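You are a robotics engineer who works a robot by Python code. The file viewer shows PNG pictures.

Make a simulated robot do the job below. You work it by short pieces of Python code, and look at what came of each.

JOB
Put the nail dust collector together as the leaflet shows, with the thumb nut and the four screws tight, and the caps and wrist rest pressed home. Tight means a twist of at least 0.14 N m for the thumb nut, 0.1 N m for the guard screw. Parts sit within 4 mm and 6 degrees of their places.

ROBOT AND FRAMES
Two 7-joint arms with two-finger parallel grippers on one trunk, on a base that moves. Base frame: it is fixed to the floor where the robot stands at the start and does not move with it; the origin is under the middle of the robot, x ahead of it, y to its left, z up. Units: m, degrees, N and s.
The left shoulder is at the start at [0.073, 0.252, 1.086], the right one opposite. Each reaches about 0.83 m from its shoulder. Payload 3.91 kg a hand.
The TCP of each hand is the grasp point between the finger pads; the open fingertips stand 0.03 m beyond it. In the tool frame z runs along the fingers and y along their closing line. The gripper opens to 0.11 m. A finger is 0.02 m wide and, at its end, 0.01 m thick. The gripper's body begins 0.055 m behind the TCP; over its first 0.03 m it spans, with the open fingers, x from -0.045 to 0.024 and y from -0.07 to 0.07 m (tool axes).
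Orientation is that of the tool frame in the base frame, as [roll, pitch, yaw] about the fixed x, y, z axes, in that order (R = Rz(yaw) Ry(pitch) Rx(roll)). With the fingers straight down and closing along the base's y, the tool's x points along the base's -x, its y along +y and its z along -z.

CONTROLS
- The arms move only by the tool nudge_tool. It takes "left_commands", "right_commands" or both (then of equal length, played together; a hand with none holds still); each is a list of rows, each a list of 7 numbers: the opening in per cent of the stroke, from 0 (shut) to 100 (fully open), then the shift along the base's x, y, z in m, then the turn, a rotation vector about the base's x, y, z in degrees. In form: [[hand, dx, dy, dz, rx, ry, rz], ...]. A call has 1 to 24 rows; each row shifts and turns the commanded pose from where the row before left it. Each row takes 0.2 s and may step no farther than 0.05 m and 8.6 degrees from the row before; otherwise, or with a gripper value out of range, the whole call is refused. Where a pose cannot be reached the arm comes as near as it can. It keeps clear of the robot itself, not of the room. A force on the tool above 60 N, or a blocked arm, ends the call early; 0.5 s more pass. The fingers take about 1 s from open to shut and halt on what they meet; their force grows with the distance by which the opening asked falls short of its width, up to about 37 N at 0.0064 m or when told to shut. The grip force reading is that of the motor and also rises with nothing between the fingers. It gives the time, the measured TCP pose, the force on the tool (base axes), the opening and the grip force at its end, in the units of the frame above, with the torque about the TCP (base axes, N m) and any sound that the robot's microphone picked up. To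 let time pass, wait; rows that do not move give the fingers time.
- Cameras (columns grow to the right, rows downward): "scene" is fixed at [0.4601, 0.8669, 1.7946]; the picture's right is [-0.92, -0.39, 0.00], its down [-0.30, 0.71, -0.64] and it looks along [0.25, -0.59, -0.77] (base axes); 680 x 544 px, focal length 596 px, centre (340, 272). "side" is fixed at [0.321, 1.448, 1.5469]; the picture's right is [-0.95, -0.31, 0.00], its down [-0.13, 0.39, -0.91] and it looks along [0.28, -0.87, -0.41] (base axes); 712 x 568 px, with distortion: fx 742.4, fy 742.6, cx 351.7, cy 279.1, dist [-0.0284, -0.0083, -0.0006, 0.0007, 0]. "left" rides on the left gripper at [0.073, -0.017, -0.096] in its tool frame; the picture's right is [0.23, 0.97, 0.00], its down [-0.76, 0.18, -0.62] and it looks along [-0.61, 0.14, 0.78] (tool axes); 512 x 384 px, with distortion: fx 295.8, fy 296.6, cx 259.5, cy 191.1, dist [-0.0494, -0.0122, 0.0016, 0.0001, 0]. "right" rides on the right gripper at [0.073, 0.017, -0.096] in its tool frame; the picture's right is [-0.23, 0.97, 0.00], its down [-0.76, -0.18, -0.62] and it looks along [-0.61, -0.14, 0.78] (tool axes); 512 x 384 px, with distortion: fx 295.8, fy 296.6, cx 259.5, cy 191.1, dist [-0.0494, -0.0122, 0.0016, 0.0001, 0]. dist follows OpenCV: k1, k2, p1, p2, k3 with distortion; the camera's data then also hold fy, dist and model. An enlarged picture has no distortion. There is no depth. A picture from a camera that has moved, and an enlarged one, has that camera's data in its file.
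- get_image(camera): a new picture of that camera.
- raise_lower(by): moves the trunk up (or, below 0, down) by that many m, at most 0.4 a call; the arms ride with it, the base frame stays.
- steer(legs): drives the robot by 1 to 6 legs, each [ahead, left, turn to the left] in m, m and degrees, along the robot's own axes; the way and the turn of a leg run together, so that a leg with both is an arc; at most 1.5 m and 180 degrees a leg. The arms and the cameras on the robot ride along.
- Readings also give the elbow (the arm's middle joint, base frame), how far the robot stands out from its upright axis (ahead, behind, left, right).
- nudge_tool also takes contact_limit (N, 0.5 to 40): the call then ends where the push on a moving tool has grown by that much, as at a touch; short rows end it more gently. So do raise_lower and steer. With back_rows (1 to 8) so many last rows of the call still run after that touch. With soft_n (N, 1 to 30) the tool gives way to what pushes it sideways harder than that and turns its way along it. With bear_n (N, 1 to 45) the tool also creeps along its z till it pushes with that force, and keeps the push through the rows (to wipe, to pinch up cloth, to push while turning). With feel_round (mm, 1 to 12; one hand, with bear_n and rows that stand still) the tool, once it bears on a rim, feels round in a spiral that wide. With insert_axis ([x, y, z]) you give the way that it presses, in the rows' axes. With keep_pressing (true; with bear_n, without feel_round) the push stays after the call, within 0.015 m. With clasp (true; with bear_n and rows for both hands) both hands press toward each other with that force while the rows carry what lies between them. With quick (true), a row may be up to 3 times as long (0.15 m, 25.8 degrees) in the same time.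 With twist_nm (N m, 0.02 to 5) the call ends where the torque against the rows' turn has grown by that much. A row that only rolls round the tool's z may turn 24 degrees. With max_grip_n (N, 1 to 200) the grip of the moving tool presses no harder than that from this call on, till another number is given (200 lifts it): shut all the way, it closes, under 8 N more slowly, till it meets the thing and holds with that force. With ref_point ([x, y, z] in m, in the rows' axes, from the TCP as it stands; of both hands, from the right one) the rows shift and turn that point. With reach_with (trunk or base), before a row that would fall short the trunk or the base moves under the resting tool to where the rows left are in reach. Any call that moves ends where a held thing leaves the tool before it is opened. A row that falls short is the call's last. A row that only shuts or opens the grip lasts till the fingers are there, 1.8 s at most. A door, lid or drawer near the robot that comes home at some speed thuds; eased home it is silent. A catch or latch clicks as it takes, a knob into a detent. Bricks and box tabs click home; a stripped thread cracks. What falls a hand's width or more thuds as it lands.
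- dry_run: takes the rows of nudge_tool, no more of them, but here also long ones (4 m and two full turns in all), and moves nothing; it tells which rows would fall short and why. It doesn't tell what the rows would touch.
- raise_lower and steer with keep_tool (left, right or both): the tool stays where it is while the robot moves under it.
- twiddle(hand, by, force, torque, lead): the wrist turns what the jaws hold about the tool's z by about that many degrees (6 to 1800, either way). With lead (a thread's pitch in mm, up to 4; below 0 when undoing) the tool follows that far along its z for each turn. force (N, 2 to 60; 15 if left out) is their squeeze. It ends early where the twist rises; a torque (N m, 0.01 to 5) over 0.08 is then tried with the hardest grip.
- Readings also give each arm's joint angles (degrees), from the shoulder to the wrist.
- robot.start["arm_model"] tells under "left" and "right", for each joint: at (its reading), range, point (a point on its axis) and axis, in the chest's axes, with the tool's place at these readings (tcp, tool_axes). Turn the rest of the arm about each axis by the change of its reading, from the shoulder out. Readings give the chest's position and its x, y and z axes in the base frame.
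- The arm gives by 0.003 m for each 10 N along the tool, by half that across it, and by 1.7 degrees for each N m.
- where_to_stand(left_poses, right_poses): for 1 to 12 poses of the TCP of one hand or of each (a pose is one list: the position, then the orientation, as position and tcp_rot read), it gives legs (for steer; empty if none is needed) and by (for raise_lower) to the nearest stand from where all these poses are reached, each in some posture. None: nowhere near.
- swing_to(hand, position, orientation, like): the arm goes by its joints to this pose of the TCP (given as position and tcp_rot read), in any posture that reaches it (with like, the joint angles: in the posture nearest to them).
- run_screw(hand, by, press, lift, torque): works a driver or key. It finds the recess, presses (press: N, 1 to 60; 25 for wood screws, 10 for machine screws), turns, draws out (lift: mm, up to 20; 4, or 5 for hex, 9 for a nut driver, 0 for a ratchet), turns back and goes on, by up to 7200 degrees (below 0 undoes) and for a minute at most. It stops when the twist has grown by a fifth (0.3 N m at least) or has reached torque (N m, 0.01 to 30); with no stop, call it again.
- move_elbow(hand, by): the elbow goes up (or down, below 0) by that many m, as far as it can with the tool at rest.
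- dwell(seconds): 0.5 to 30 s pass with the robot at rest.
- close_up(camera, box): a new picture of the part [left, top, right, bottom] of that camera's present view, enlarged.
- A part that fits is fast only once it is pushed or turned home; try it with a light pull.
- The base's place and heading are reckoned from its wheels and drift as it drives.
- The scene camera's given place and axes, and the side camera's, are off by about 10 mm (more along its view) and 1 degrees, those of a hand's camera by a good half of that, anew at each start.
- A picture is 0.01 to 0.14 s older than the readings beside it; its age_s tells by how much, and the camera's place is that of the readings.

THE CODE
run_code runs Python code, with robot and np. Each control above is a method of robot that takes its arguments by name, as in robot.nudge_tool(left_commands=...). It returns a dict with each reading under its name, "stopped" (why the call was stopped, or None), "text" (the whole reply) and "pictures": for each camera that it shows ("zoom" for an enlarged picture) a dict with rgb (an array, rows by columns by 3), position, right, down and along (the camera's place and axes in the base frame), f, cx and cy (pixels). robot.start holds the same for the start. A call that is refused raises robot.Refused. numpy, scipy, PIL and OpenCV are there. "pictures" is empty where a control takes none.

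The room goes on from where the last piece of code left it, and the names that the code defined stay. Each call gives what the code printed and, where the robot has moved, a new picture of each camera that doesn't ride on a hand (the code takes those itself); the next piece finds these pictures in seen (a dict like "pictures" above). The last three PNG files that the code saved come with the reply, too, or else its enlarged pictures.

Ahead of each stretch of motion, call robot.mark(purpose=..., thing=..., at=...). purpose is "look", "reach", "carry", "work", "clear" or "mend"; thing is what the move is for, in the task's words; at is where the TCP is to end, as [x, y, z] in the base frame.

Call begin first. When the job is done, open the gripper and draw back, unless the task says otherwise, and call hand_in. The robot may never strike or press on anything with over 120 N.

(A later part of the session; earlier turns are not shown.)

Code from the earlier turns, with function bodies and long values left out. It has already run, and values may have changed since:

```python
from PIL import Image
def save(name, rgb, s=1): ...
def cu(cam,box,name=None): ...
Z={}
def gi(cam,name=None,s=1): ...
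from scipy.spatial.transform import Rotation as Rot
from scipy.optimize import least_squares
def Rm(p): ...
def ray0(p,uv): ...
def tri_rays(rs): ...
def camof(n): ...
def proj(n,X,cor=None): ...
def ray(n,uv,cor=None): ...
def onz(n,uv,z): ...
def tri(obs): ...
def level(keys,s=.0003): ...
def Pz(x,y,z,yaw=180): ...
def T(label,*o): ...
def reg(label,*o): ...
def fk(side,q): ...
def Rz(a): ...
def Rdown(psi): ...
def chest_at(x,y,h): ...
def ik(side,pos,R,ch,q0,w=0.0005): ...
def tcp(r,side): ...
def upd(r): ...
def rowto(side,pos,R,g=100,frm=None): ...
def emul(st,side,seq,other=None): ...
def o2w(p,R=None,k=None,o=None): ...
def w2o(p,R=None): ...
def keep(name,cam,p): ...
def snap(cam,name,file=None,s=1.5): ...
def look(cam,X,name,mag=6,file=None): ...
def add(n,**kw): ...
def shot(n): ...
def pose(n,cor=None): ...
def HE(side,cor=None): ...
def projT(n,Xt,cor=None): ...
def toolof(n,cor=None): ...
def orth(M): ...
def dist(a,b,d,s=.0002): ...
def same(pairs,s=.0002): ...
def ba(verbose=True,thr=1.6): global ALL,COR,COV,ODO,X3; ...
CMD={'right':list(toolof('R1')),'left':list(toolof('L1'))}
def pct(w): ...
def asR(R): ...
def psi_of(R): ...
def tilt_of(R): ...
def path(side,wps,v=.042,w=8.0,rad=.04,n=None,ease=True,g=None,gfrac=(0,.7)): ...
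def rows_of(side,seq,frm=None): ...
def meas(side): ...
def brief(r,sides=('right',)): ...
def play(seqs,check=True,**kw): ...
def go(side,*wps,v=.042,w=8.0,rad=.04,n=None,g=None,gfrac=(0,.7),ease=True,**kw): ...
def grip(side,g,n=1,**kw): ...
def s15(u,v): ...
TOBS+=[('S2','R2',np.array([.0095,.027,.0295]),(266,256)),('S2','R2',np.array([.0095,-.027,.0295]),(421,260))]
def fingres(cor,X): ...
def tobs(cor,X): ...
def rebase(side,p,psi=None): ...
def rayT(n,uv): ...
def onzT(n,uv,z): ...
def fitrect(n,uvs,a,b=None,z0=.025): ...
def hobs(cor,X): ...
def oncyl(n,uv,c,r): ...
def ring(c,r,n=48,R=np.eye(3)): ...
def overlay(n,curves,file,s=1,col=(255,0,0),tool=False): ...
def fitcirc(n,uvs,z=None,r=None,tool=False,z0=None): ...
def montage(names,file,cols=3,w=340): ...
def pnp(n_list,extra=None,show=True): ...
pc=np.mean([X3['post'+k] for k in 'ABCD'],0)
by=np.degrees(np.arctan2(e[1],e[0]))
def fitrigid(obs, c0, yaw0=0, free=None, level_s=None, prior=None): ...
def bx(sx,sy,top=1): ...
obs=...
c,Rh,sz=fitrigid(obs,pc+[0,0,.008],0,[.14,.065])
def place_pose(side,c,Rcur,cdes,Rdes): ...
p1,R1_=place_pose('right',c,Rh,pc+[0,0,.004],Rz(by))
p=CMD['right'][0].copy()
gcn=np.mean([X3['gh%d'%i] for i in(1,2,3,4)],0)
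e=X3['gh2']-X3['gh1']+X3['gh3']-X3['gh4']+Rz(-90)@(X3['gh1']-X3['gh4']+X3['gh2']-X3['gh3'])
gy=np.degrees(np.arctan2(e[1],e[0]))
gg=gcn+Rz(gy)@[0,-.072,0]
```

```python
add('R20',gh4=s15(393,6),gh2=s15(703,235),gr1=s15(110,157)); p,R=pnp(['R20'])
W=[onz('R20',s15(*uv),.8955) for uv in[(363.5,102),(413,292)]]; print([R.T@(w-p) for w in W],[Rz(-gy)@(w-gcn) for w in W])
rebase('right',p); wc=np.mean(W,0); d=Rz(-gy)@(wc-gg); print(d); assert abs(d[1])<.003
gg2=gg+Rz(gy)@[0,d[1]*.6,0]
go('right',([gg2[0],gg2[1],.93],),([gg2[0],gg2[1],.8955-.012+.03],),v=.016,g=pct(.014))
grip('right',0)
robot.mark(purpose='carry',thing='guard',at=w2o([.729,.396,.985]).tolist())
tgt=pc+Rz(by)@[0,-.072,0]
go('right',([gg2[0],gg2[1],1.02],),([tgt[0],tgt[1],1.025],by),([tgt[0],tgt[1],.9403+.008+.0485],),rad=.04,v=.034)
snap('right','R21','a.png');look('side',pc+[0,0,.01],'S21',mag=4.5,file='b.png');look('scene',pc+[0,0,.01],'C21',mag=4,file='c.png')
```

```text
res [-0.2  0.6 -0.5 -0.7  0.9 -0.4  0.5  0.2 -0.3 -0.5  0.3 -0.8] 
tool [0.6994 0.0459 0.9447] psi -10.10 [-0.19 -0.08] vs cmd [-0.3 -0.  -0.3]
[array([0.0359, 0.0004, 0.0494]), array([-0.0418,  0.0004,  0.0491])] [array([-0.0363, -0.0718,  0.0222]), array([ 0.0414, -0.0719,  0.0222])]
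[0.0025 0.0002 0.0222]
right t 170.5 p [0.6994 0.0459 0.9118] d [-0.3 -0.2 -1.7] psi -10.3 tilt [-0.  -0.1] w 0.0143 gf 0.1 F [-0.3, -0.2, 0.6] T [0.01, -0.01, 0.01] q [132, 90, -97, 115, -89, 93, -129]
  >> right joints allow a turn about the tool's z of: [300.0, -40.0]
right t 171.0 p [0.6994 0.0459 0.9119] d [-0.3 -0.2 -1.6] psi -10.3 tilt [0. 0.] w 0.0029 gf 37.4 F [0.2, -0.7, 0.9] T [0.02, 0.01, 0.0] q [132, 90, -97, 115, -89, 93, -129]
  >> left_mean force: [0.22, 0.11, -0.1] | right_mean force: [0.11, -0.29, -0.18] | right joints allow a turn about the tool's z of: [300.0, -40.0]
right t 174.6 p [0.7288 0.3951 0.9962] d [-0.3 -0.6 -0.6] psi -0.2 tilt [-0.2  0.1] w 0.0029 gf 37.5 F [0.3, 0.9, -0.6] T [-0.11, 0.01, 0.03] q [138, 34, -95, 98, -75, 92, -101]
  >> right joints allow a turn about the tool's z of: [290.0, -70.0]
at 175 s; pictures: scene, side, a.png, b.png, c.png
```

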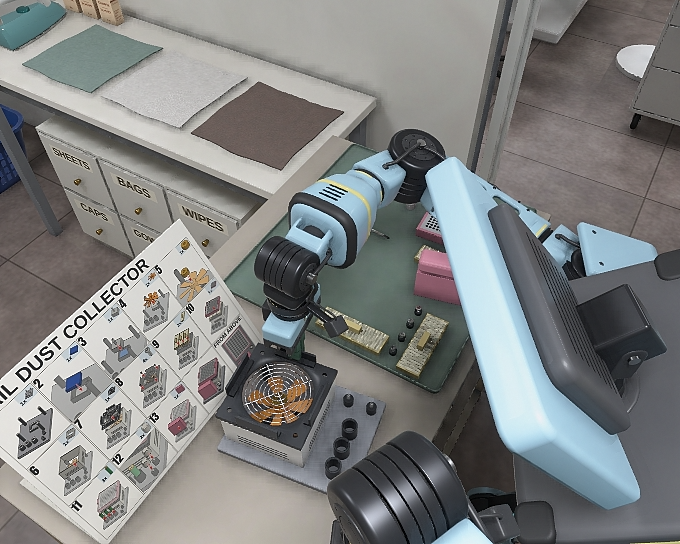

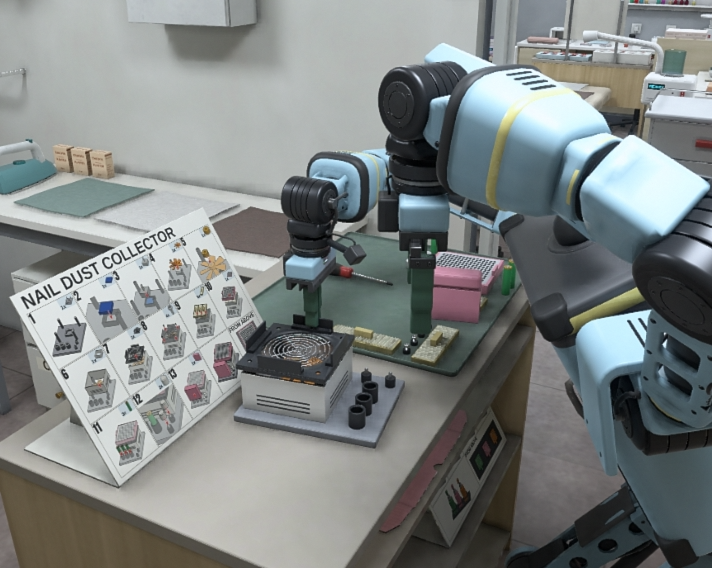

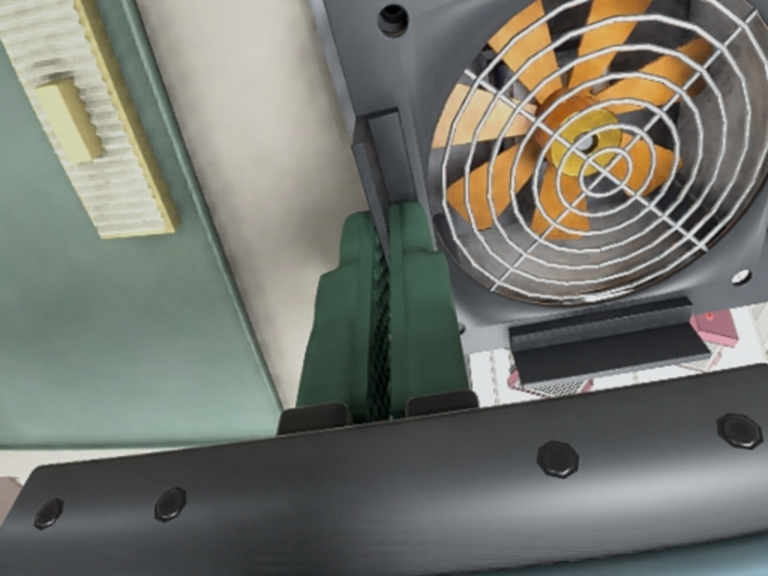

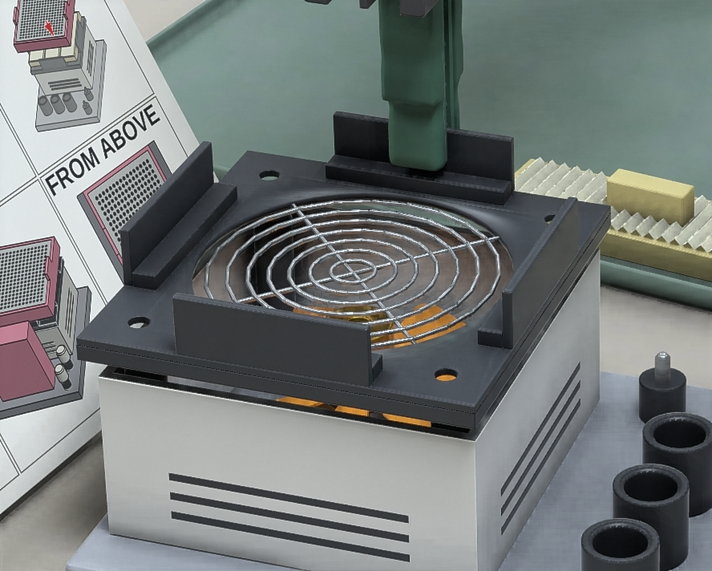

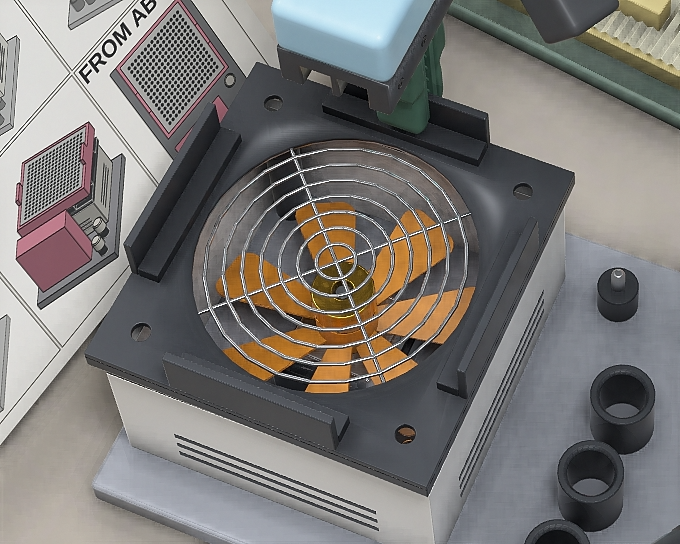

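```python
def hl(sx,sy): return [sx*.0576,sy*.0576,0]
def cr(sx,sy): return [sx*.0742,sy*.0742,0]
obs=[('S21',hl(1,-1),(269,175)),('C21',hl(1,-1),(273,103)),('C21',hl(-1,-1),(523,191)),('S21',hl(1,1),(139,323)),('C21',hl(1,1),(141,332)),('S21',hl(-1,1),(447,375)),('C21',hl(-1,1),(405,434)),
('S21',cr(1,1),(77,336)),('C21',cr(1,1),(84,352)),('S21',cr(-1,1),(474,406)),('C21',cr(-1,1),(427,486)),('S21',cr(-1,-1),(611,207)),('C21',cr(-1,-1),(575,172)),('S21',cr(1,-1),(247,150)),('C21',cr(1,-1),(257,62))]
c,Rg,_=fitrigid(obs,pc+[0,0,.016]); print(c-pc)
def hx(sx,sy,z=0): return [sx*.07005,sy*.07005,z]
obs=[('S19',hx(1,-1),(247,98)),('C19',hx(1,-1),(261,64)),('S19',hx(-1,-1),(596,150)),('C19',hx(-1,-1),(560,167)),('S19',hx(1,1),(93,281)),('C19',hx(1,1),(103,339)),('S19',hx(-1,1),(471,345)),('C19',hx(-1,1),(427,463))]
ch,Rh,_=fitrigid(obs,pc); print(ch-pc, proj('S21',ch+Rh@hx(1,1)),proj('S21',ch+Rh@hx(-1,1)))
print([tri([('C19',*a),('S19',*b)])[0]-X3['post'+k] for k,a,b in[('A',(273,95),(268,117)),('B',(521,180),(554,160)),('C',(146,323),(141,265)),('D',(409,424),(447,318))]])
```

```text
c [0.7304 0.4666 0.9558] rot [ 0.14 -0.01 -0.23] yaw -0.23 sizes [] 
res [ 0.5  0.7  0.4  0.1 -0.3  0.2  0.4 -1.6  0.2 -0.6 -0.6 -0.7  0.4 -0.7 -1.6  1.  -0.6  0.7  1.4  0.8 -0.3  0.9  0.5 -0.2  0.  -0.1  0.   0.5 -0.7 -1.3]
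[ 0.0015 -0.0012  0.0155]
c [0.7287 0.4678 0.9398] rot [-0.11 -0.03  0.43] yaw 0.43 sizes [] 
res [ 2.8  0.  -1.  -0.4 -0.4  0.8 -0.1 -1.2  0.4 -0.7  0.4  2.1  0.3  0.  -2.  -0.2]
[-0.0001  0.0001 -0.0004] [ 98.3638 377.0821] [475.3536 441.5929]
[array([ 0.0001,  0.0003, -0.0001]), array([ 0.0001, -0.0002,  0.0004]), array([-0.0005,  0.0002,  0.0007]), array([-0.0005,  0.0009,  0.0009])]
at 175 s; pictures: none, as the robot has not moved
```

```python
p1,R1_=place_pose('right',c,Rg,np.array([.7288,.4677,.9525]),Rz(.25))
r=go('right',(p1,R1_),(p1-[0,0,.011],),v=.0025,rad=.001,contact_limit=5)
snap('right','R22','a.png');look('side',pc+[0,0,.01],'S22',mag=4.5,file='b.png');look('scene',pc+[0,0,.01],'C22',mag=4,file='c.png')
```

```text
right t 176.4 p [0.7291 0.3965 0.9831] d [ 1.  -0.4  0.4] psi 0.2 tilt [-0.1  0.2] w 0.0029 gf 36.7 F [-0.4, -0.6, -0.3] T [-0.03, -0.03, 0.02] q [137, 34, -96, 99, -76, 90, -101]
  >> right joints allow a turn about the tool's z of: [290.0, -70.0]
at 176 s; pictures: scene, side, a.png, b.png, c.png
```

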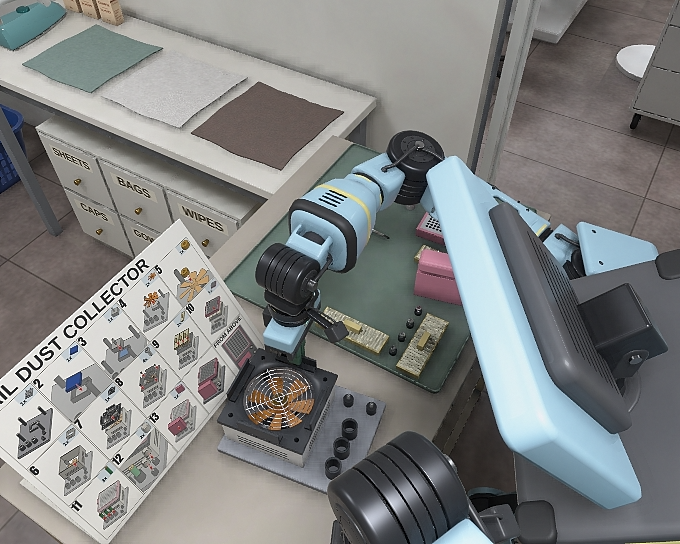

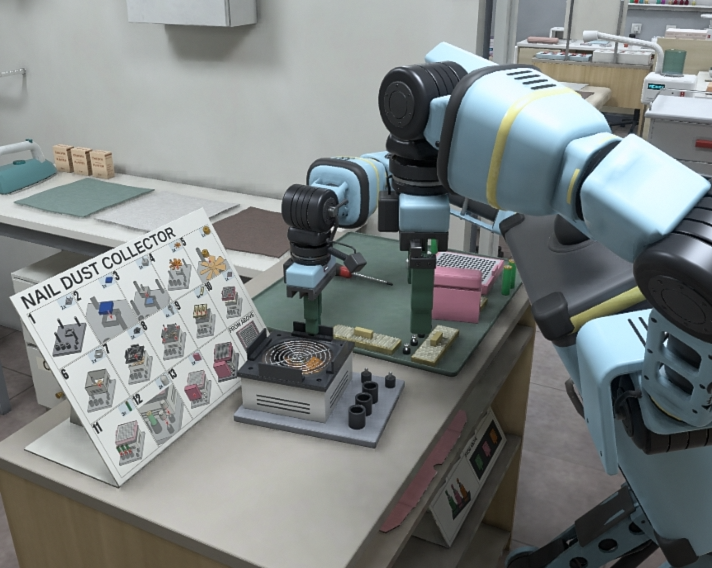

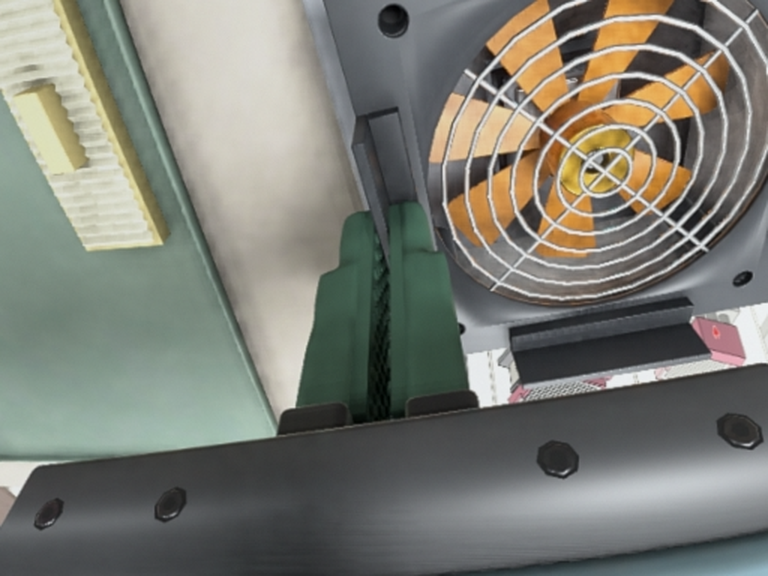

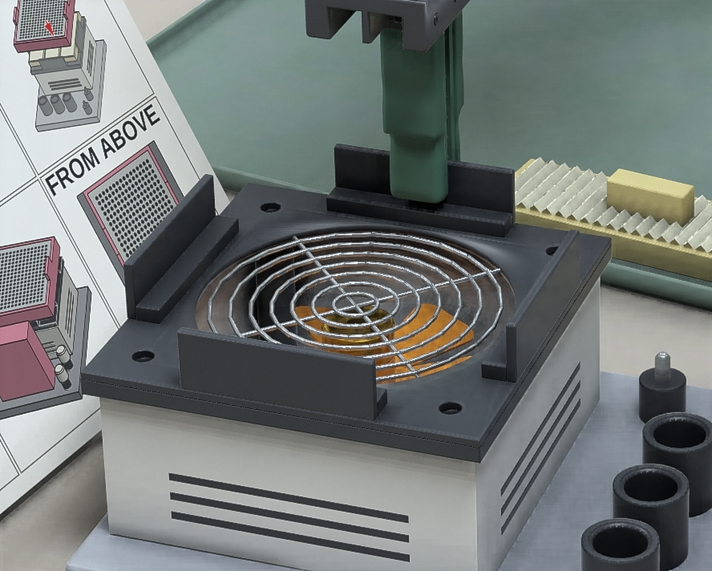

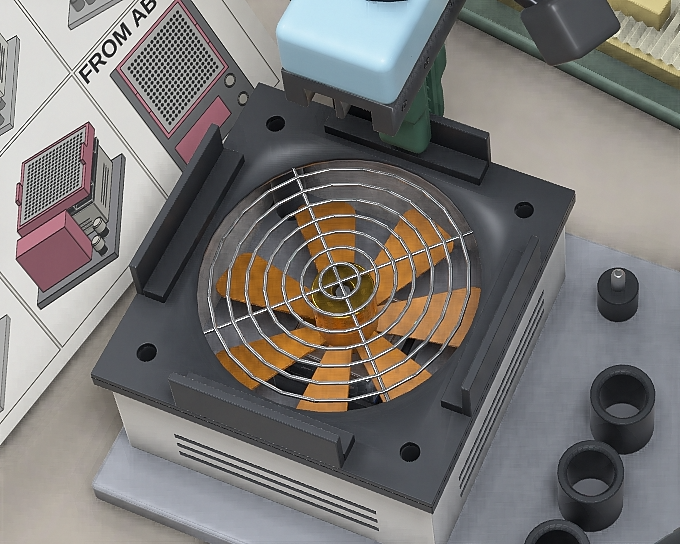

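```python
obs=[('S22',hl(1,-1),(271,207)),('C22',hl(1,-1),(276,123)),('C22',hl(-1,-1),(524,210)),('S22',hl(1,1),(143,356)),('C22',hl(1,1),(147,352)),('S22',hl(-1,1),(451,408)),('C22',hl(-1,1),(410,452)),
('S22',cr(1,1),(81,371)),('C22',cr(1,1),(91,373)),('S22',cr(-1,1),(481,442)),('C22',cr(-1,1),(433,506)),('S22',cr(-1,-1),(612,238)),('C22',cr(-1,-1),(576,191)),('S22',cr(1,-1),(249,182)),('C22',cr(1,-1),(259,82))]
c,Rg,_=fitrigid(obs,pc+[0,0,.004]); print(c-pc)
look('right',X3['postB']+[0,0,.003],'R22_b',mag=6,file='a.png')
for i in(1,2,3,4): print(X3['screw%d'%i])
for n,X in(('A_scr',0),('B_scr',0)): pass
overlay('B_scr',[ring(X3['screw%d'%i]+[0,0,dz],r,24) for i in(1,2,3,4) for dz,r in((0,.005),(-.004,.005),(-.0165,.007))],'b.png',s=2)
im=Image.open('b.png').crop((480,330,940,820)); im.save('b.png')
im=Image.fromarray(Z['B_scr']['rgb']).crop((240,165,470,410)).resize((920,980),Image.LANCZOS); im.save('c.png')
```

```text
c [0.729  0.4682 0.9433] rot [ 0.18 -0.16  0.22] yaw 0.22 sizes [] 
res [ 0.1  0.3  0.2  0.6  0.5  0.1  0.8 -0.5  0.3  0.1  0.2  0.6  0.6  0.1 -0.8  0.4 -0.9  0.7 -0.4 -0.5 -0.8 -0.8  0.8  0.4  0.2 -0.4 -0.8 -0.4 -0.1 -0.7]
[0.0001 0.0005 0.003 ]
[0.5957 0.268  0.8812]
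[0.5897 0.2327 0.8814]
[0.5841 0.1968 0.8812]
[0.5785 0.1613 0.8811]
at 176 s; pictures: a.png, b.png, c.png
```

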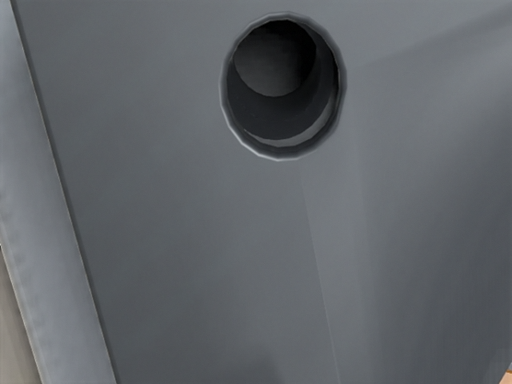

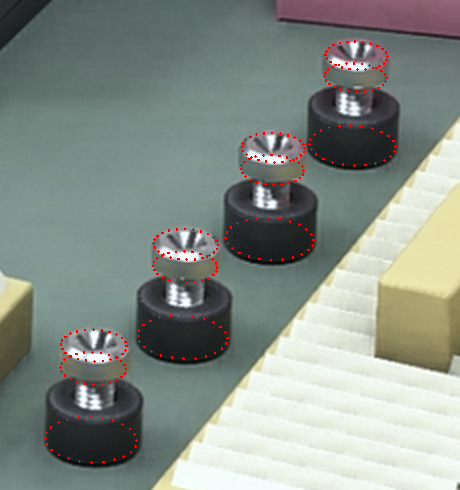

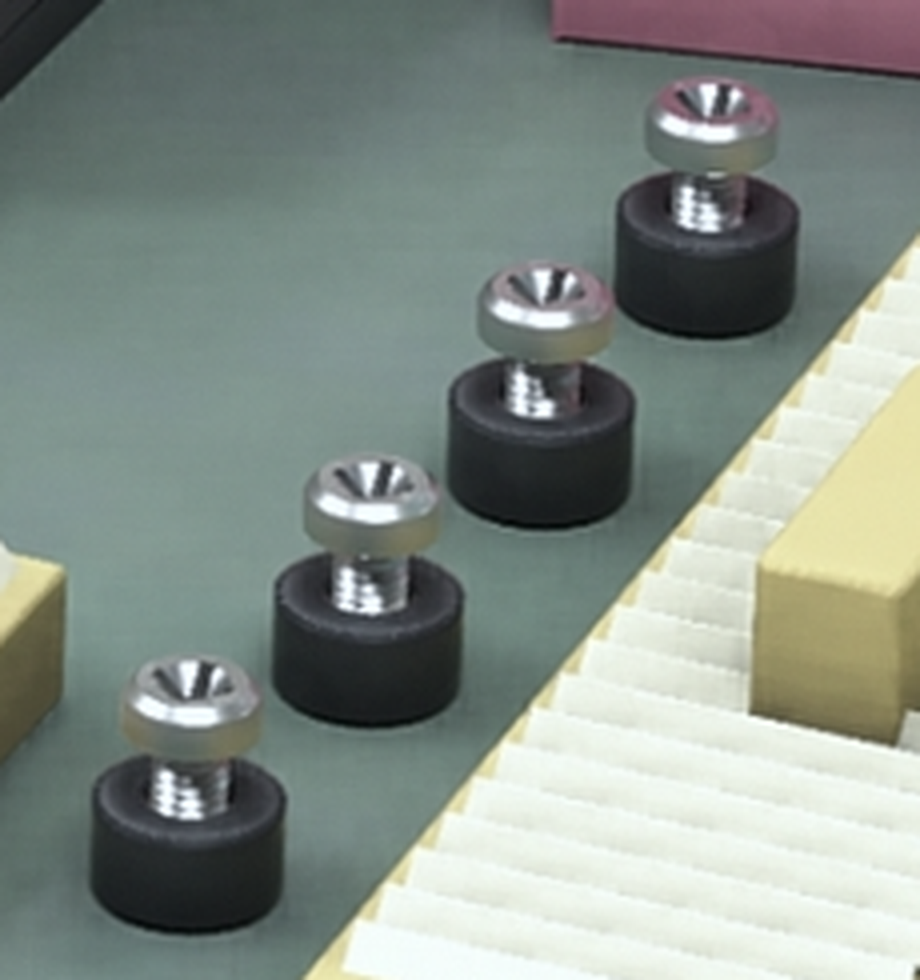

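```python
T('wr bottom L','A_wr',95,350,'sd_3',136,522);T('wr bottom R','A_wr',427,427,'sd_3',421,551);T('wr sh L','A_wr',114,216,'sd_3',142,364);T('wr sh R','A_wr',462,294,'sd_3',434,386)
wl=tri([('A_wr',95,350),('sd_3',136,522)])[0]; wr_=tri([('A_wr',427,427),('sd_3',421,551)])[0]
u=(wr_-wl)/np.linalg.norm(wr_-wl); nrm=np.cross(u,[0,0,1]); print(u,nrm,np.linalg.norm(wr_-wl))
def onplane(n,uv,p0,nr):
    o,d=ray(n,uv); return o+d*((p0-o)@nr)/(d@nr)
for dep in(.004,.032,.036): print(dep,onplane('sd_3',(300,268),wl-nrm*np.sign(nrm[1])*dep,nrm),onplane('A_wr',(320,108),wl-nrm*np.sign(nrm[1])*dep,nrm))
for nm,o in dict(f1a=('sc_2',419,441,'B_scr',314,412),f1b=('sc_2',526,488,'B_scr',457,441),f1c=('sc_2',673,231,'B_scr',605,247),f1bot=('sc_2',523,506,'B_scr',456,472),t1a=('sc_2',519,342,'B_scr',428,308),t1b=('sc_2',546,353,'B_scr',464,315),t1c=('sc_2',586,281,'B_scr',504,262),t1d=('sc_2',561,272,'B_scr',469,257)).items(): T(nm,*o)
sc=[X3['screw%d'%i] for i in(1,2,3,4)]
holes={'A':np.array([.7866,.4103,.9433]),'B':np.array([.6714,.4101,.9433]),'C':np.array([.7863,.5255,.9433]),'D':np.array([.6711,.525,.9433])}
def dry(side,seq):
    frm=CMD[side]; rows=rows_of(side,[(np.array(p,float),asR(R),20) for p,R in seq]); return robot.dry_run(**{side+'_commands':rows})['text']
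for s_,k,psi in zip(sc,'CADB',(-45,45,45,-45)):
    print(k,dry('right',[([.728,.396,1.03],0),([s_[0],s_[1],1.0],-9),([s_[0],s_[1],.905],-9),([s_[0],s_[1],1.02],-9),(holes[k]+[0,0,.08],psi),(holes[k]+[0,0,.03],psi)]))
```

```text
wr bottom L [0.6005 0.1204 0.8642] 0.0
wr bottom R [0.4879 0.1112 0.8645] 0.1
wr sh L [0.6007 0.1198 0.9334] 0.1
wr sh R [0.4876 0.1135 0.9371] 0.1
[-0.9967 -0.0812  0.002 ] [-0.0812  0.9967  0.    ] 0.11295120835966405
0.004 [0.5422 0.1117 0.9787] [0.5434 0.1118 1.0005]
0.032 [0.5468 0.0839 0.9667] [0.5466 0.0839 0.9708]
0.036 [0.5475 0.08   0.965 ] [0.5471 0.0799 0.9666]
f1a [0.5788 0.3003 0.8758] 0.2
f1b [0.5349 0.3051 0.8763] 0.4
f1c [0.5151 0.1711 0.8763] 0.1
f1bot [0.5344 0.3073 0.8671] 0.5
t1a [0.5551 0.2539 0.8908] 0.0
t1b [0.5439 0.2548 0.8907] 0.2
t1c [0.5392 0.2172 0.8905] 0.1
t1d [0.5499 0.2167 0.8902] 0.4
C every row is in reach
A every row is in reach
D every row is in reach
B right hand would fall short: row 3 (row 3: joint 4 at its end (1 is at the shoulder); short by 0.012 m and 0.0 degrees; another posture of the arm reaches the last pose; with reach_with the robot looks for a place from which the rows are in reach)
at 176 s; pictures: scene, side
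```

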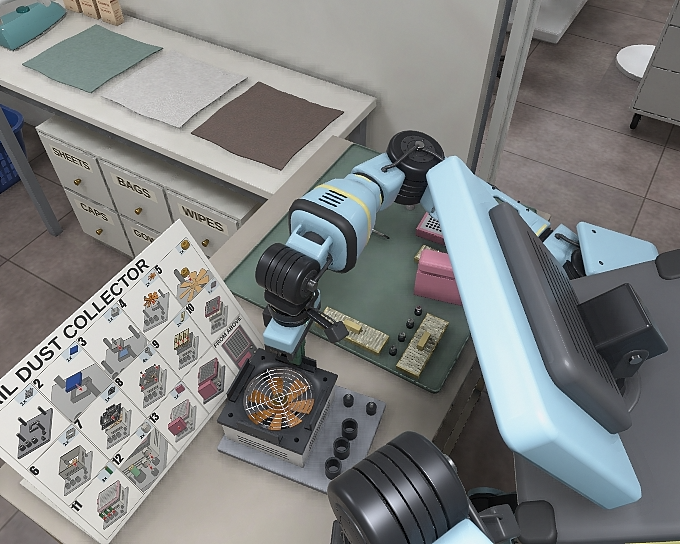

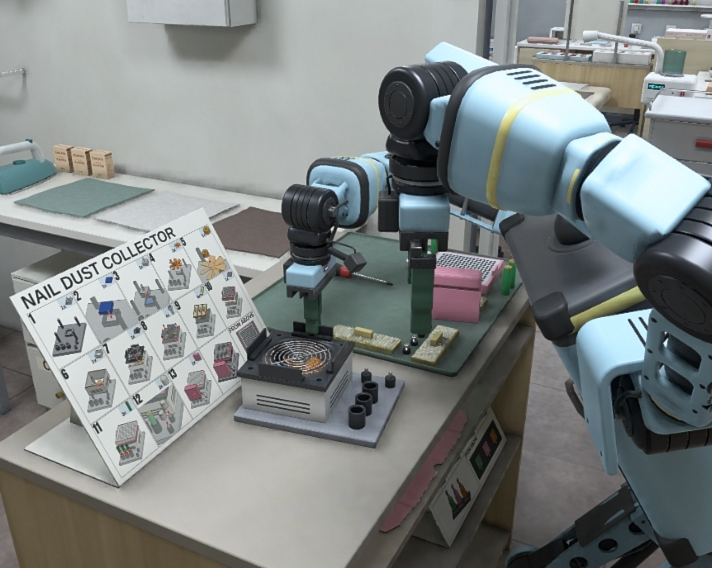

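```python
def Rxz(x,z):
    z=np.array(z,float);z/=np.linalg.norm(z); x=np.array(x,float); x=x-z*(x@z); x/=np.linalg.norm(x); return np.c_[x,np.cross(z,x),z]
def short(t): return 'ok' if 'every row' in t else t[t.find('row'):t.find(' degrees')][:150]
Lseq=[([.62,.45,1.17],0)]+[(holes[k]+[0,0,dz],0) for k in 'BACD' for dz in(.19,.16)]
Rs1=[([.728,.396,1.03],-20),([.596,.268,.905],-9),(holes['C']+[0,0,.06],-45),([.59,.23,1.0],0),(holes['A']+[0,0,.06],45),([.584,.197,.905],-9),(holes['D']+[0,0,.06],45),([.5785,.161,1.0],-70),([.5785,.161,.905],-70)]
Rs2=[([.728,.396,1.03],-60),([.81,-.025,.90],-190),([.7,.2,1.05],-120),([.62,.42,1.1],Rxz([0,0,1],[0,1,0]))]
Rs3=[([.728,.396,1.03],-20),([.547,.236,.91],-97),([.729,.513,1.03],0),([.55,.02,1.0],-10),([.55,.02,.91],-10),([.729,.468,1.03],0),([.64,-.118,.92],-95),([.453,-.046,1.05],-90),([.453,-.046,.94],-90),([.611,.525,1.06],0),([.611,.525,.95],0),([.653,-.232,.94],-90),([.546,.097,.97],-85),([.546,.097,1.1],-85),([.611,.489,1.1],0),([.611,.489,.98],0)]
for st in [(.196,.40,0),(.2,.44,0),(.205,.47,0),(.2,.44,-6),(.205,.48,-6),(.195,.44,4)]:
    print(st); print('  L',short(emul(st,'left',Lseq,[100,0,-.3,0,0,0,0])))
    for q in(Rs1,Rs2,Rs3): print('  R',short(emul(st,'right',q,[100,-.2,.15,0,0,0,0])))
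```

```text
(0.196, 0.4, 0)
  L row 1, 2, 3, 4, 5, 6, 7, 8, 9 (row 1: joint 2 at its end (1 is at the shoulder); short by 0.098 m and 0.0
  R row 3 (row 3: the arm would meet the robot's body; short by 0.045 m and 5.0
  R ok
  R row 12 goes too fa
(0.2, 0.44, 0)
  L row 1, 2, 3, 4, 5, 6, 7, 8, 9 (row 1: joint 2 at its end (1 is at the shoulder); short by 0.137 m and 0.0
  R row 3 (row 3: the arm would meet the robot's body; short by 0.011 m and 1.0
  R ok
  R row 12 goes too fa
(0.205, 0.47, 0)
  L row 1, 2, 3, 4, 5, 6, 7, 8, 9 (row 1: joint 2 at its end (1 is at the shoulder); short by 0.165 m and 0.0
  R ok
  R ok
  R row 12 goes too fa
(0.2, 0.44, -6)
  L row 1, 2, 3, 4, 5, 6, 7, 8, 9 (row 1: joint 2 at its end (1 is at the shoulder); short by 0.091 m and 3.0
  R row 3, 4 (row 3: the arm would meet the robot's body; short by 0.053 m and 5.0
  R ok
  R row 12 goes too fa
(0.205, 0.48, -6)
  L row 1, 2, 3, 4, 5, 6, 7, 8, 9 (row 1: joint 2 at its end (1 is at the shoulder); short by 0.132 m and 3.0
  R row 3 (row 3: the arm would meet the robot's body; short by 0.02 m and 2.0
  R ok
  R row 12 goes too fa
(0.195, 0.44, 4)
  L row 1, 2, 3, 4, 5, 6, 7, 8, 9 (row 1: joint 2 at its end (1 is at the shoulder); short by 0.167 m and 3.0
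  R ok
  R ok
  R row 12 goes too fa
at 176 s; pictures: scene, side
```

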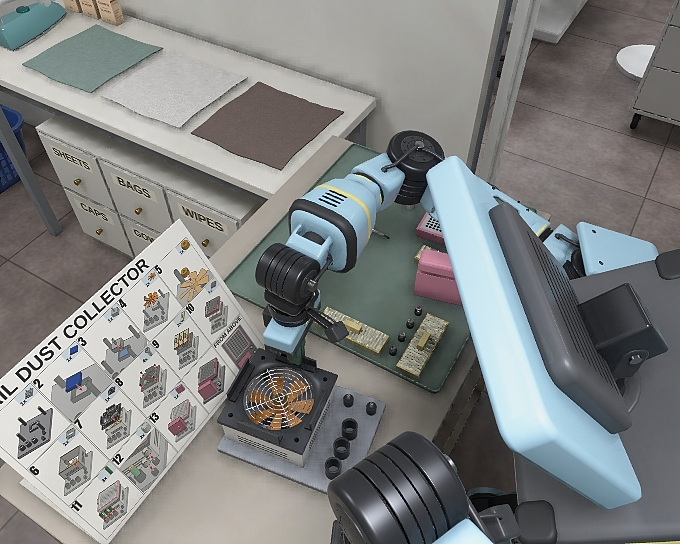

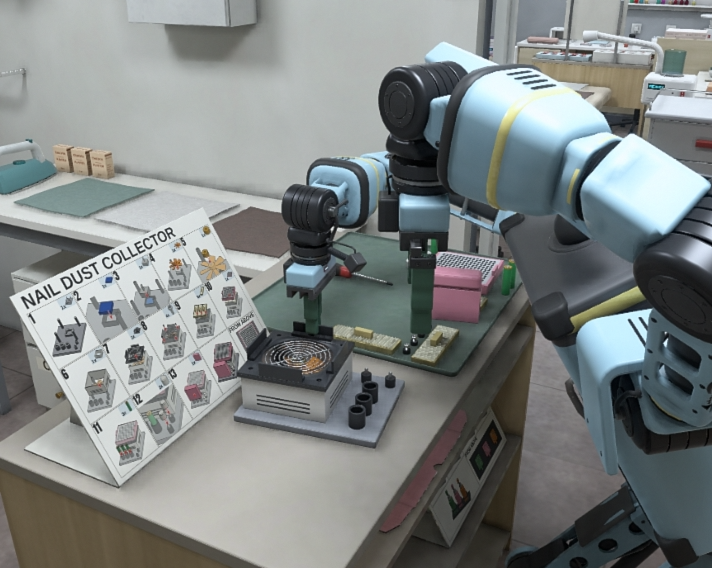

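```python
Mi=np.diag([1.,-1,1])
def mirror(st,seq):
    out=[]; c=np.array([st[0],st[1],0]); Q=Rz(st[2])
    for p,R in seq: out.append((c+Q@Mi@Q.T@(np.array(p)-c),Q@Mi@Q.T@asR(R)@Mi))
    return out
Lseq=[([.66,.45,1.15],60)]+[(holes[k]+[0,0,dz],60) for k in 'BACD' for dz in(.19,.16)]
for st in [(.196,.40,0),(.2,.44,0),(.205,.47,0),(.19,.36,0),(.2,.44,-6),(.195,.44,4),(.196,.40,-8)]:
    print(st); print('  L',short(emul(st,'right',mirror(st,Lseq),[100,-.2,.15,0,0,0,0])))
    ch=chest_at(*st)
    print('    ',[ik('left',holes[k]+[0,0,.17],Rdown(60),ch,np.array([140,10,70,80,70,105,0.]))[0].round(0).tolist() for k in 'AD'])
    for q in(Rs3[:7],Rs3[:1]+Rs3[7:11],Rs3[:1]+Rs3[11:]): print('  R',short(emul(st,'right',q,[100,-.2,.15,0,0,0,0])))
```

```text
(0.196, 0.4, 0)
  L ok
     [[168.0, -23.0, 147.0, 77.0, 73.0, 86.0, 172.0], [170.0, -23.0, 140.0, 90.0, 60.0, 96.0, 172.0]]
  R row 3 (row 3: the arm would meet the robot's body; short by 0.01 m and 3.0
  R row 4 (row 4: joint 4 at its end (1 is at the shoulder); short by 0.558 m and 83.0
  R ok
(0.2, 0.44, 0)
  L row 4 (row 4: the arm would meet the robot's body; short by 0.004 m and 0.0
     [[165.0, -23.0, 147.0, 71.0, 75.0, 88.0, 172.0], [170.0, -23.0, 146.0, 90.0, 63.0, 94.0, 172.0]]
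  R ok
  R row 4 (row 4: joint 4 at its end (1 is at the shoulder); short by 0.489 m and 72.0
  R ok
(0.205, 0.47, 0)
  L row 4, 5 (row 4: the arm would meet the robot's body; short by 0.028 m and 0.0
     [[163.0, -23.0, 147.0, 67.0, 77.0, 90.0, 172.0], [170.0, -23.0, 147.0, 90.0, 65.0, 95.0, 172.0]]
  R ok
  R ok
  R ok
(0.19, 0.36, 0)
  L ok
     [[170.0, -23.0, 147.0, 81.0, 71.0, 82.0, 172.0], [170.0, -23.0, 134.0, 91.0, 58.0, 97.0, 172.0]]
  R row 3, 6 (row 3: the arm would meet the robot's body; short by 0.049 m and 13.0
  R row 3, 4, 5 (row 3: joint 4 at its end (1 is at the shoulder); short by 0.025 m and 0.0
  R ok
(0.2, 0.44, -6)
  L ok
     [[170.0, -23.0, 147.0, 84.0, 75.0, 83.0, 172.0], [170.0, -23.0, 136.0, 96.0, 62.0, 98.0, 172.0]]
  R row 3 (row 3: the arm would meet the robot's body; short by 0.017 m and 5.0
  R ok
  R ok
(0.195, 0.44, 4)
  L row 4, 5, 6 (row 4: the arm would meet the robot's body; short by 0.044 m and 0.0
     [[161.0, -23.0, 147.0, 61.0, 76.0, 90.0, 172.0], [170.0, -23.0, 147.0, 86.0, 63.0, 96.0, 172.0]]
  R ok
  R row 4 (row 4: joint 4 at its end (1 is at the shoulder); short by 0.512 m and 76.0
  R ok
(0.196, 0.4, -8)
  L ok
     [[170.0, -23.0, 147.0, 88.0, 74.0, 78.0, 172.0], [170.0, -23.0, 128.0, 98.0, 59.0, 99.0, 172.0]]
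  R row 3, 4, 6 (row 3: the arm would meet the robot's body; short by 0.067 m and 18.0
  R row 4, 5 (row 4: the arm would meet the robot's body; short by 0.045 m and 7.0
  R row 5, 6 (row 5: the arm would meet the robot's body; short by 0.01 m and 2.0
at 176 s; pictures: scene, side
```

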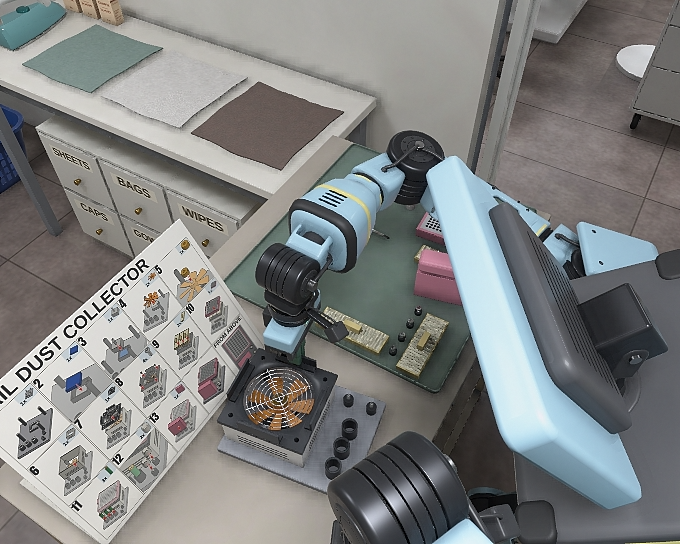

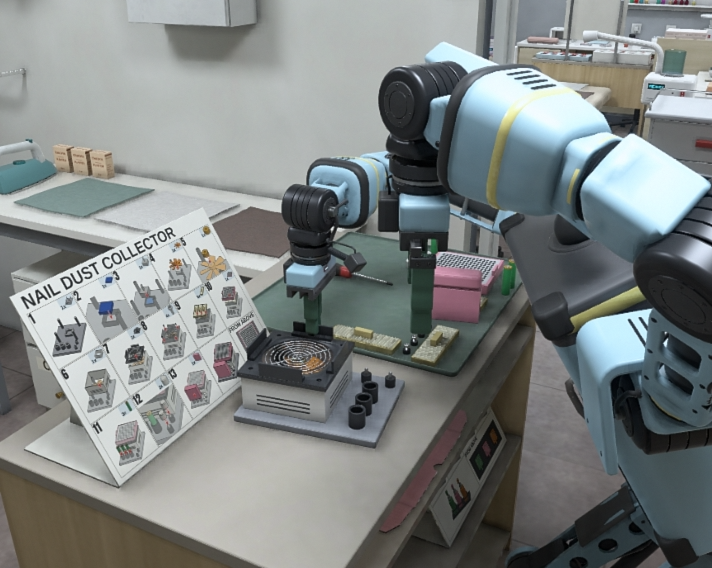

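```python
p=CMD['right'][0]+[-.0001,-.0004,0]
play({'right':[(p,CMD['right'][1],0)]})
robot.mark(purpose='clear',thing='guard',at=w2o([p[0],p[1],1.03]).tolist())
grip('right',pct(.012))
s_=sc[0]
robot.mark(purpose='reach',thing='screw',at=w2o(s_+[0,0,.024]).tolist())
go('right',([p[0],p[1],1.035],),([s_[0],s_[1],1.02],-9),([s_[0],s_[1],.928],),rad=.03,g=pct(.019),gfrac=(.25,.8))
snap('right','R23','a.png');look('right',s_,'R23_a',mag=5,file='b.png');look('side',s_+[0,0,.01],'S23',file='c.png');look('scene',pc+[0,0,.0],'C23g',mag=4);look('side',pc+[0,0,.0],'S23g',mag=4.5)
```

```text
right t 176.7 p [0.7291 0.3965 0.9831] d [ 1.1 -0.   0.4] psi 0.2 tilt [-0.1  0.2] w 0.0029 gf 37.1 F [-0.1, 0.0, -0.5] T [0.05, -0.03, 0.01] q [137, 34, -96, 99, -76, 90, -101]
  >> right joints allow a turn about the tool's z of: [290.0, -70.0]
right t 177.5 p [0.7286 0.3963 0.9831] d [ 0.6 -0.2  0.4] psi 0.2 tilt [-0.1  0.2] w 0.0121 gf 0.1 F [-0.2, -0.3, -0.8] T [0.0, 0.01, 0.0] q [137, 34, -96, 99, -76, 90, -101]
  >> left_mean force: [-0.32, 0.19, -0.08] | right_mean force: [0.25, -0.27, -0.17] | right joints allow a turn about the tool's z of: [290.0, -70.0]
right t 179.9 p [0.5968 0.2675 0.9272] d [ 1.2 -0.6 -0.8] psi -9.4 tilt [-0.4 -0. ] w 0.019 gf 0.2 F [-0.5, -0.2, -0.6] T [0.01, -0.01, 0.01] q [136, 62, -100, 138, -82, 87, -80]
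  >> right joints allow a turn about the tool's z of: [250.0, -90.0]
at 180 s; pictures: scene, side, a.png, b.png, c.png
```

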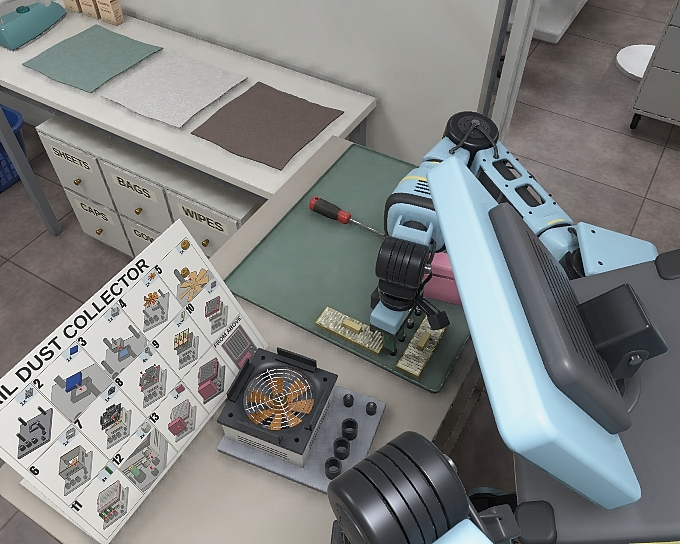

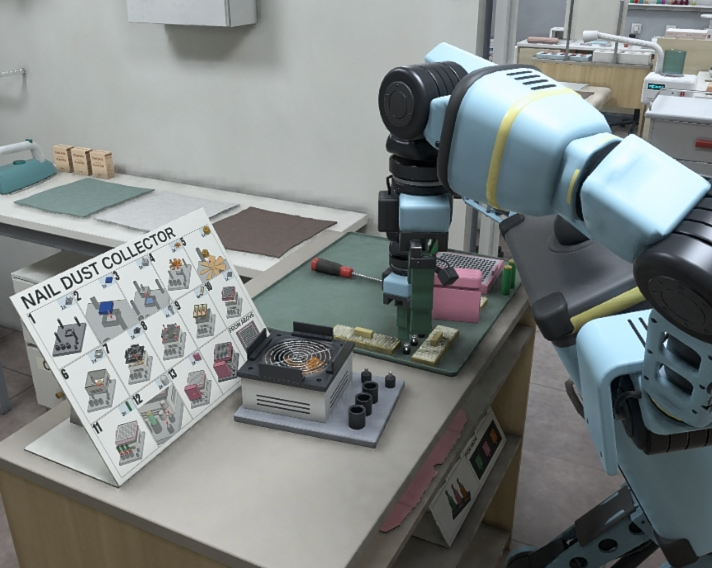

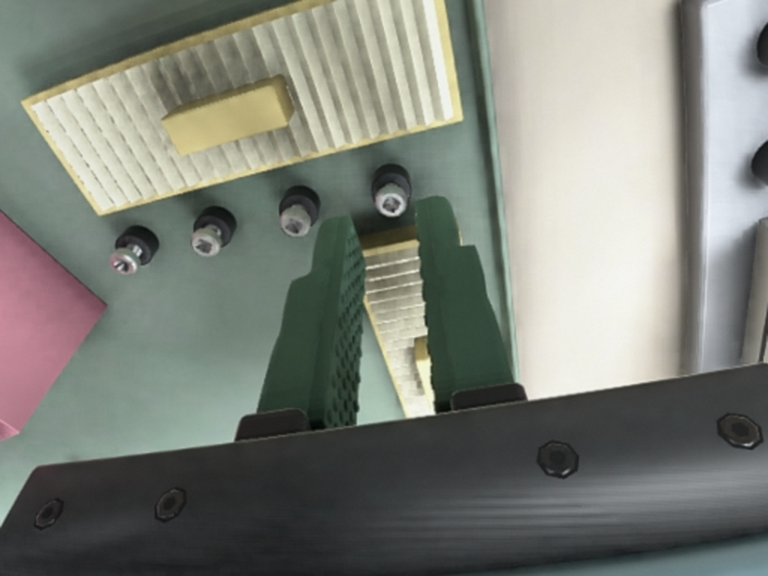

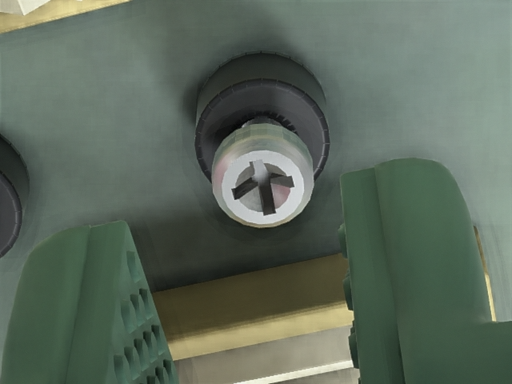

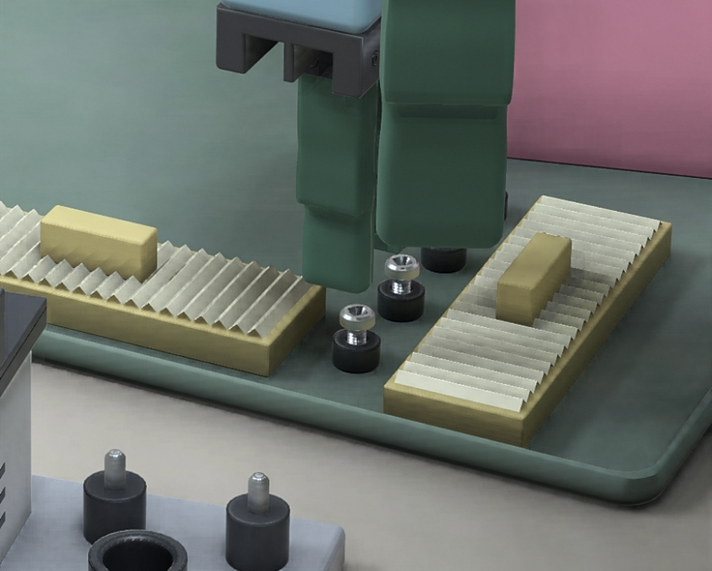

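```python
print(tri([('R23_a',263,187),('S23',357,311),('sc_2',404,351)]),tri([('S23',357,311),('sc_2',404,351),('B_scr',288,337)]))
add('R23_a',screw1=(263,187)); add('R23',screw2=s15(295,223),screw3=s15(205,243),screw4=s15(123,264))
add('R23',f1a=s15(463,120),f1c=s15(21,102),f1d=s15(98,215),wrL=s15(107,306)); add('S23',screw1=(357,311),screw2=(402,260),f1a=(384,385),f1c=(672,224),f1b=(526,414))
add('sc_2',f1a=(419,441),f1b=(526,488),f1c=(673,231),f1d=(572,186)); add('A_wr',wrL=(95,350));add('sd_3',wrL=(136,522))
TOBS.append(('S23','R23',np.array([.0,.0095+.01,.0295]),(335,291))); TOBS.pop()
ba(False,3)
p,R=toolof('R23'); print(p,psi_of(R),tilt_of(R),p-CMD['right'][0]); sc=[X3['screw%d'%i] for i in(1,2,3,4)]; print(sc,R.T@(sc[0]-p),[X3['post'+k] for k in 'ABCD'])
save('a.png',Z['C23g']['rgb']);save('b.png',Z['S23g']['rgb'])
```

```text
(array([0.5952, 0.2689, 0.8825]), [0.0005101822493587783, 4.764146351924302e-05, 0.000552958689032544]) (array([0.5955, 0.2678, 0.8815]), [0.00024146601607138657, 0.00025918096925682456, 0.00029837067276096364])
scene [0.79 0.6  1.08] [  1.3  -6.  -20.8] sd [0.06 0.09 0.09] [2.  1.4 1.4]
side [0.15 0.   0.17] [ 2.1 -7.   4.2] sd [0.05 0.1  0.07] [2.7 1.2 1.8]
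left [ 0.06 -0.12  0.45] [-4.9  0.  -1.7] sd [0.13 0.11 0.09] [0.4 0.4 0.5]
right [-0.5   0.19  0.25] [-0.1 -3.7  2.7] sd [0.11 0.09 0.06] [0.3 0.3 0.4]
('o', 1) [6.9 6.3] 0.5
fing [0.0652 0.6751 0.0317]
cost 159.21911793028033 745 300
[0.5965 0.2673 0.9282] -9.366831930809512 [-0.2306 -0.0701] [ 0.0008 -0.0007  0.0002]
[array([0.5959, 0.2684, 0.8813]), array([0.5899, 0.233 , 0.8815]), array([0.5843, 0.1971, 0.8811]), array([0.5787, 0.1615, 0.881 ])] [0.0006 0.001  0.0469] [array([0.7871, 0.4106, 0.9401]), array([0.6719, 0.4103, 0.9399]), array([0.7868, 0.5259, 0.94  ]), array([0.6715, 0.5254, 0.94  ])]
at 180 s; pictures: a.png, b.png
```

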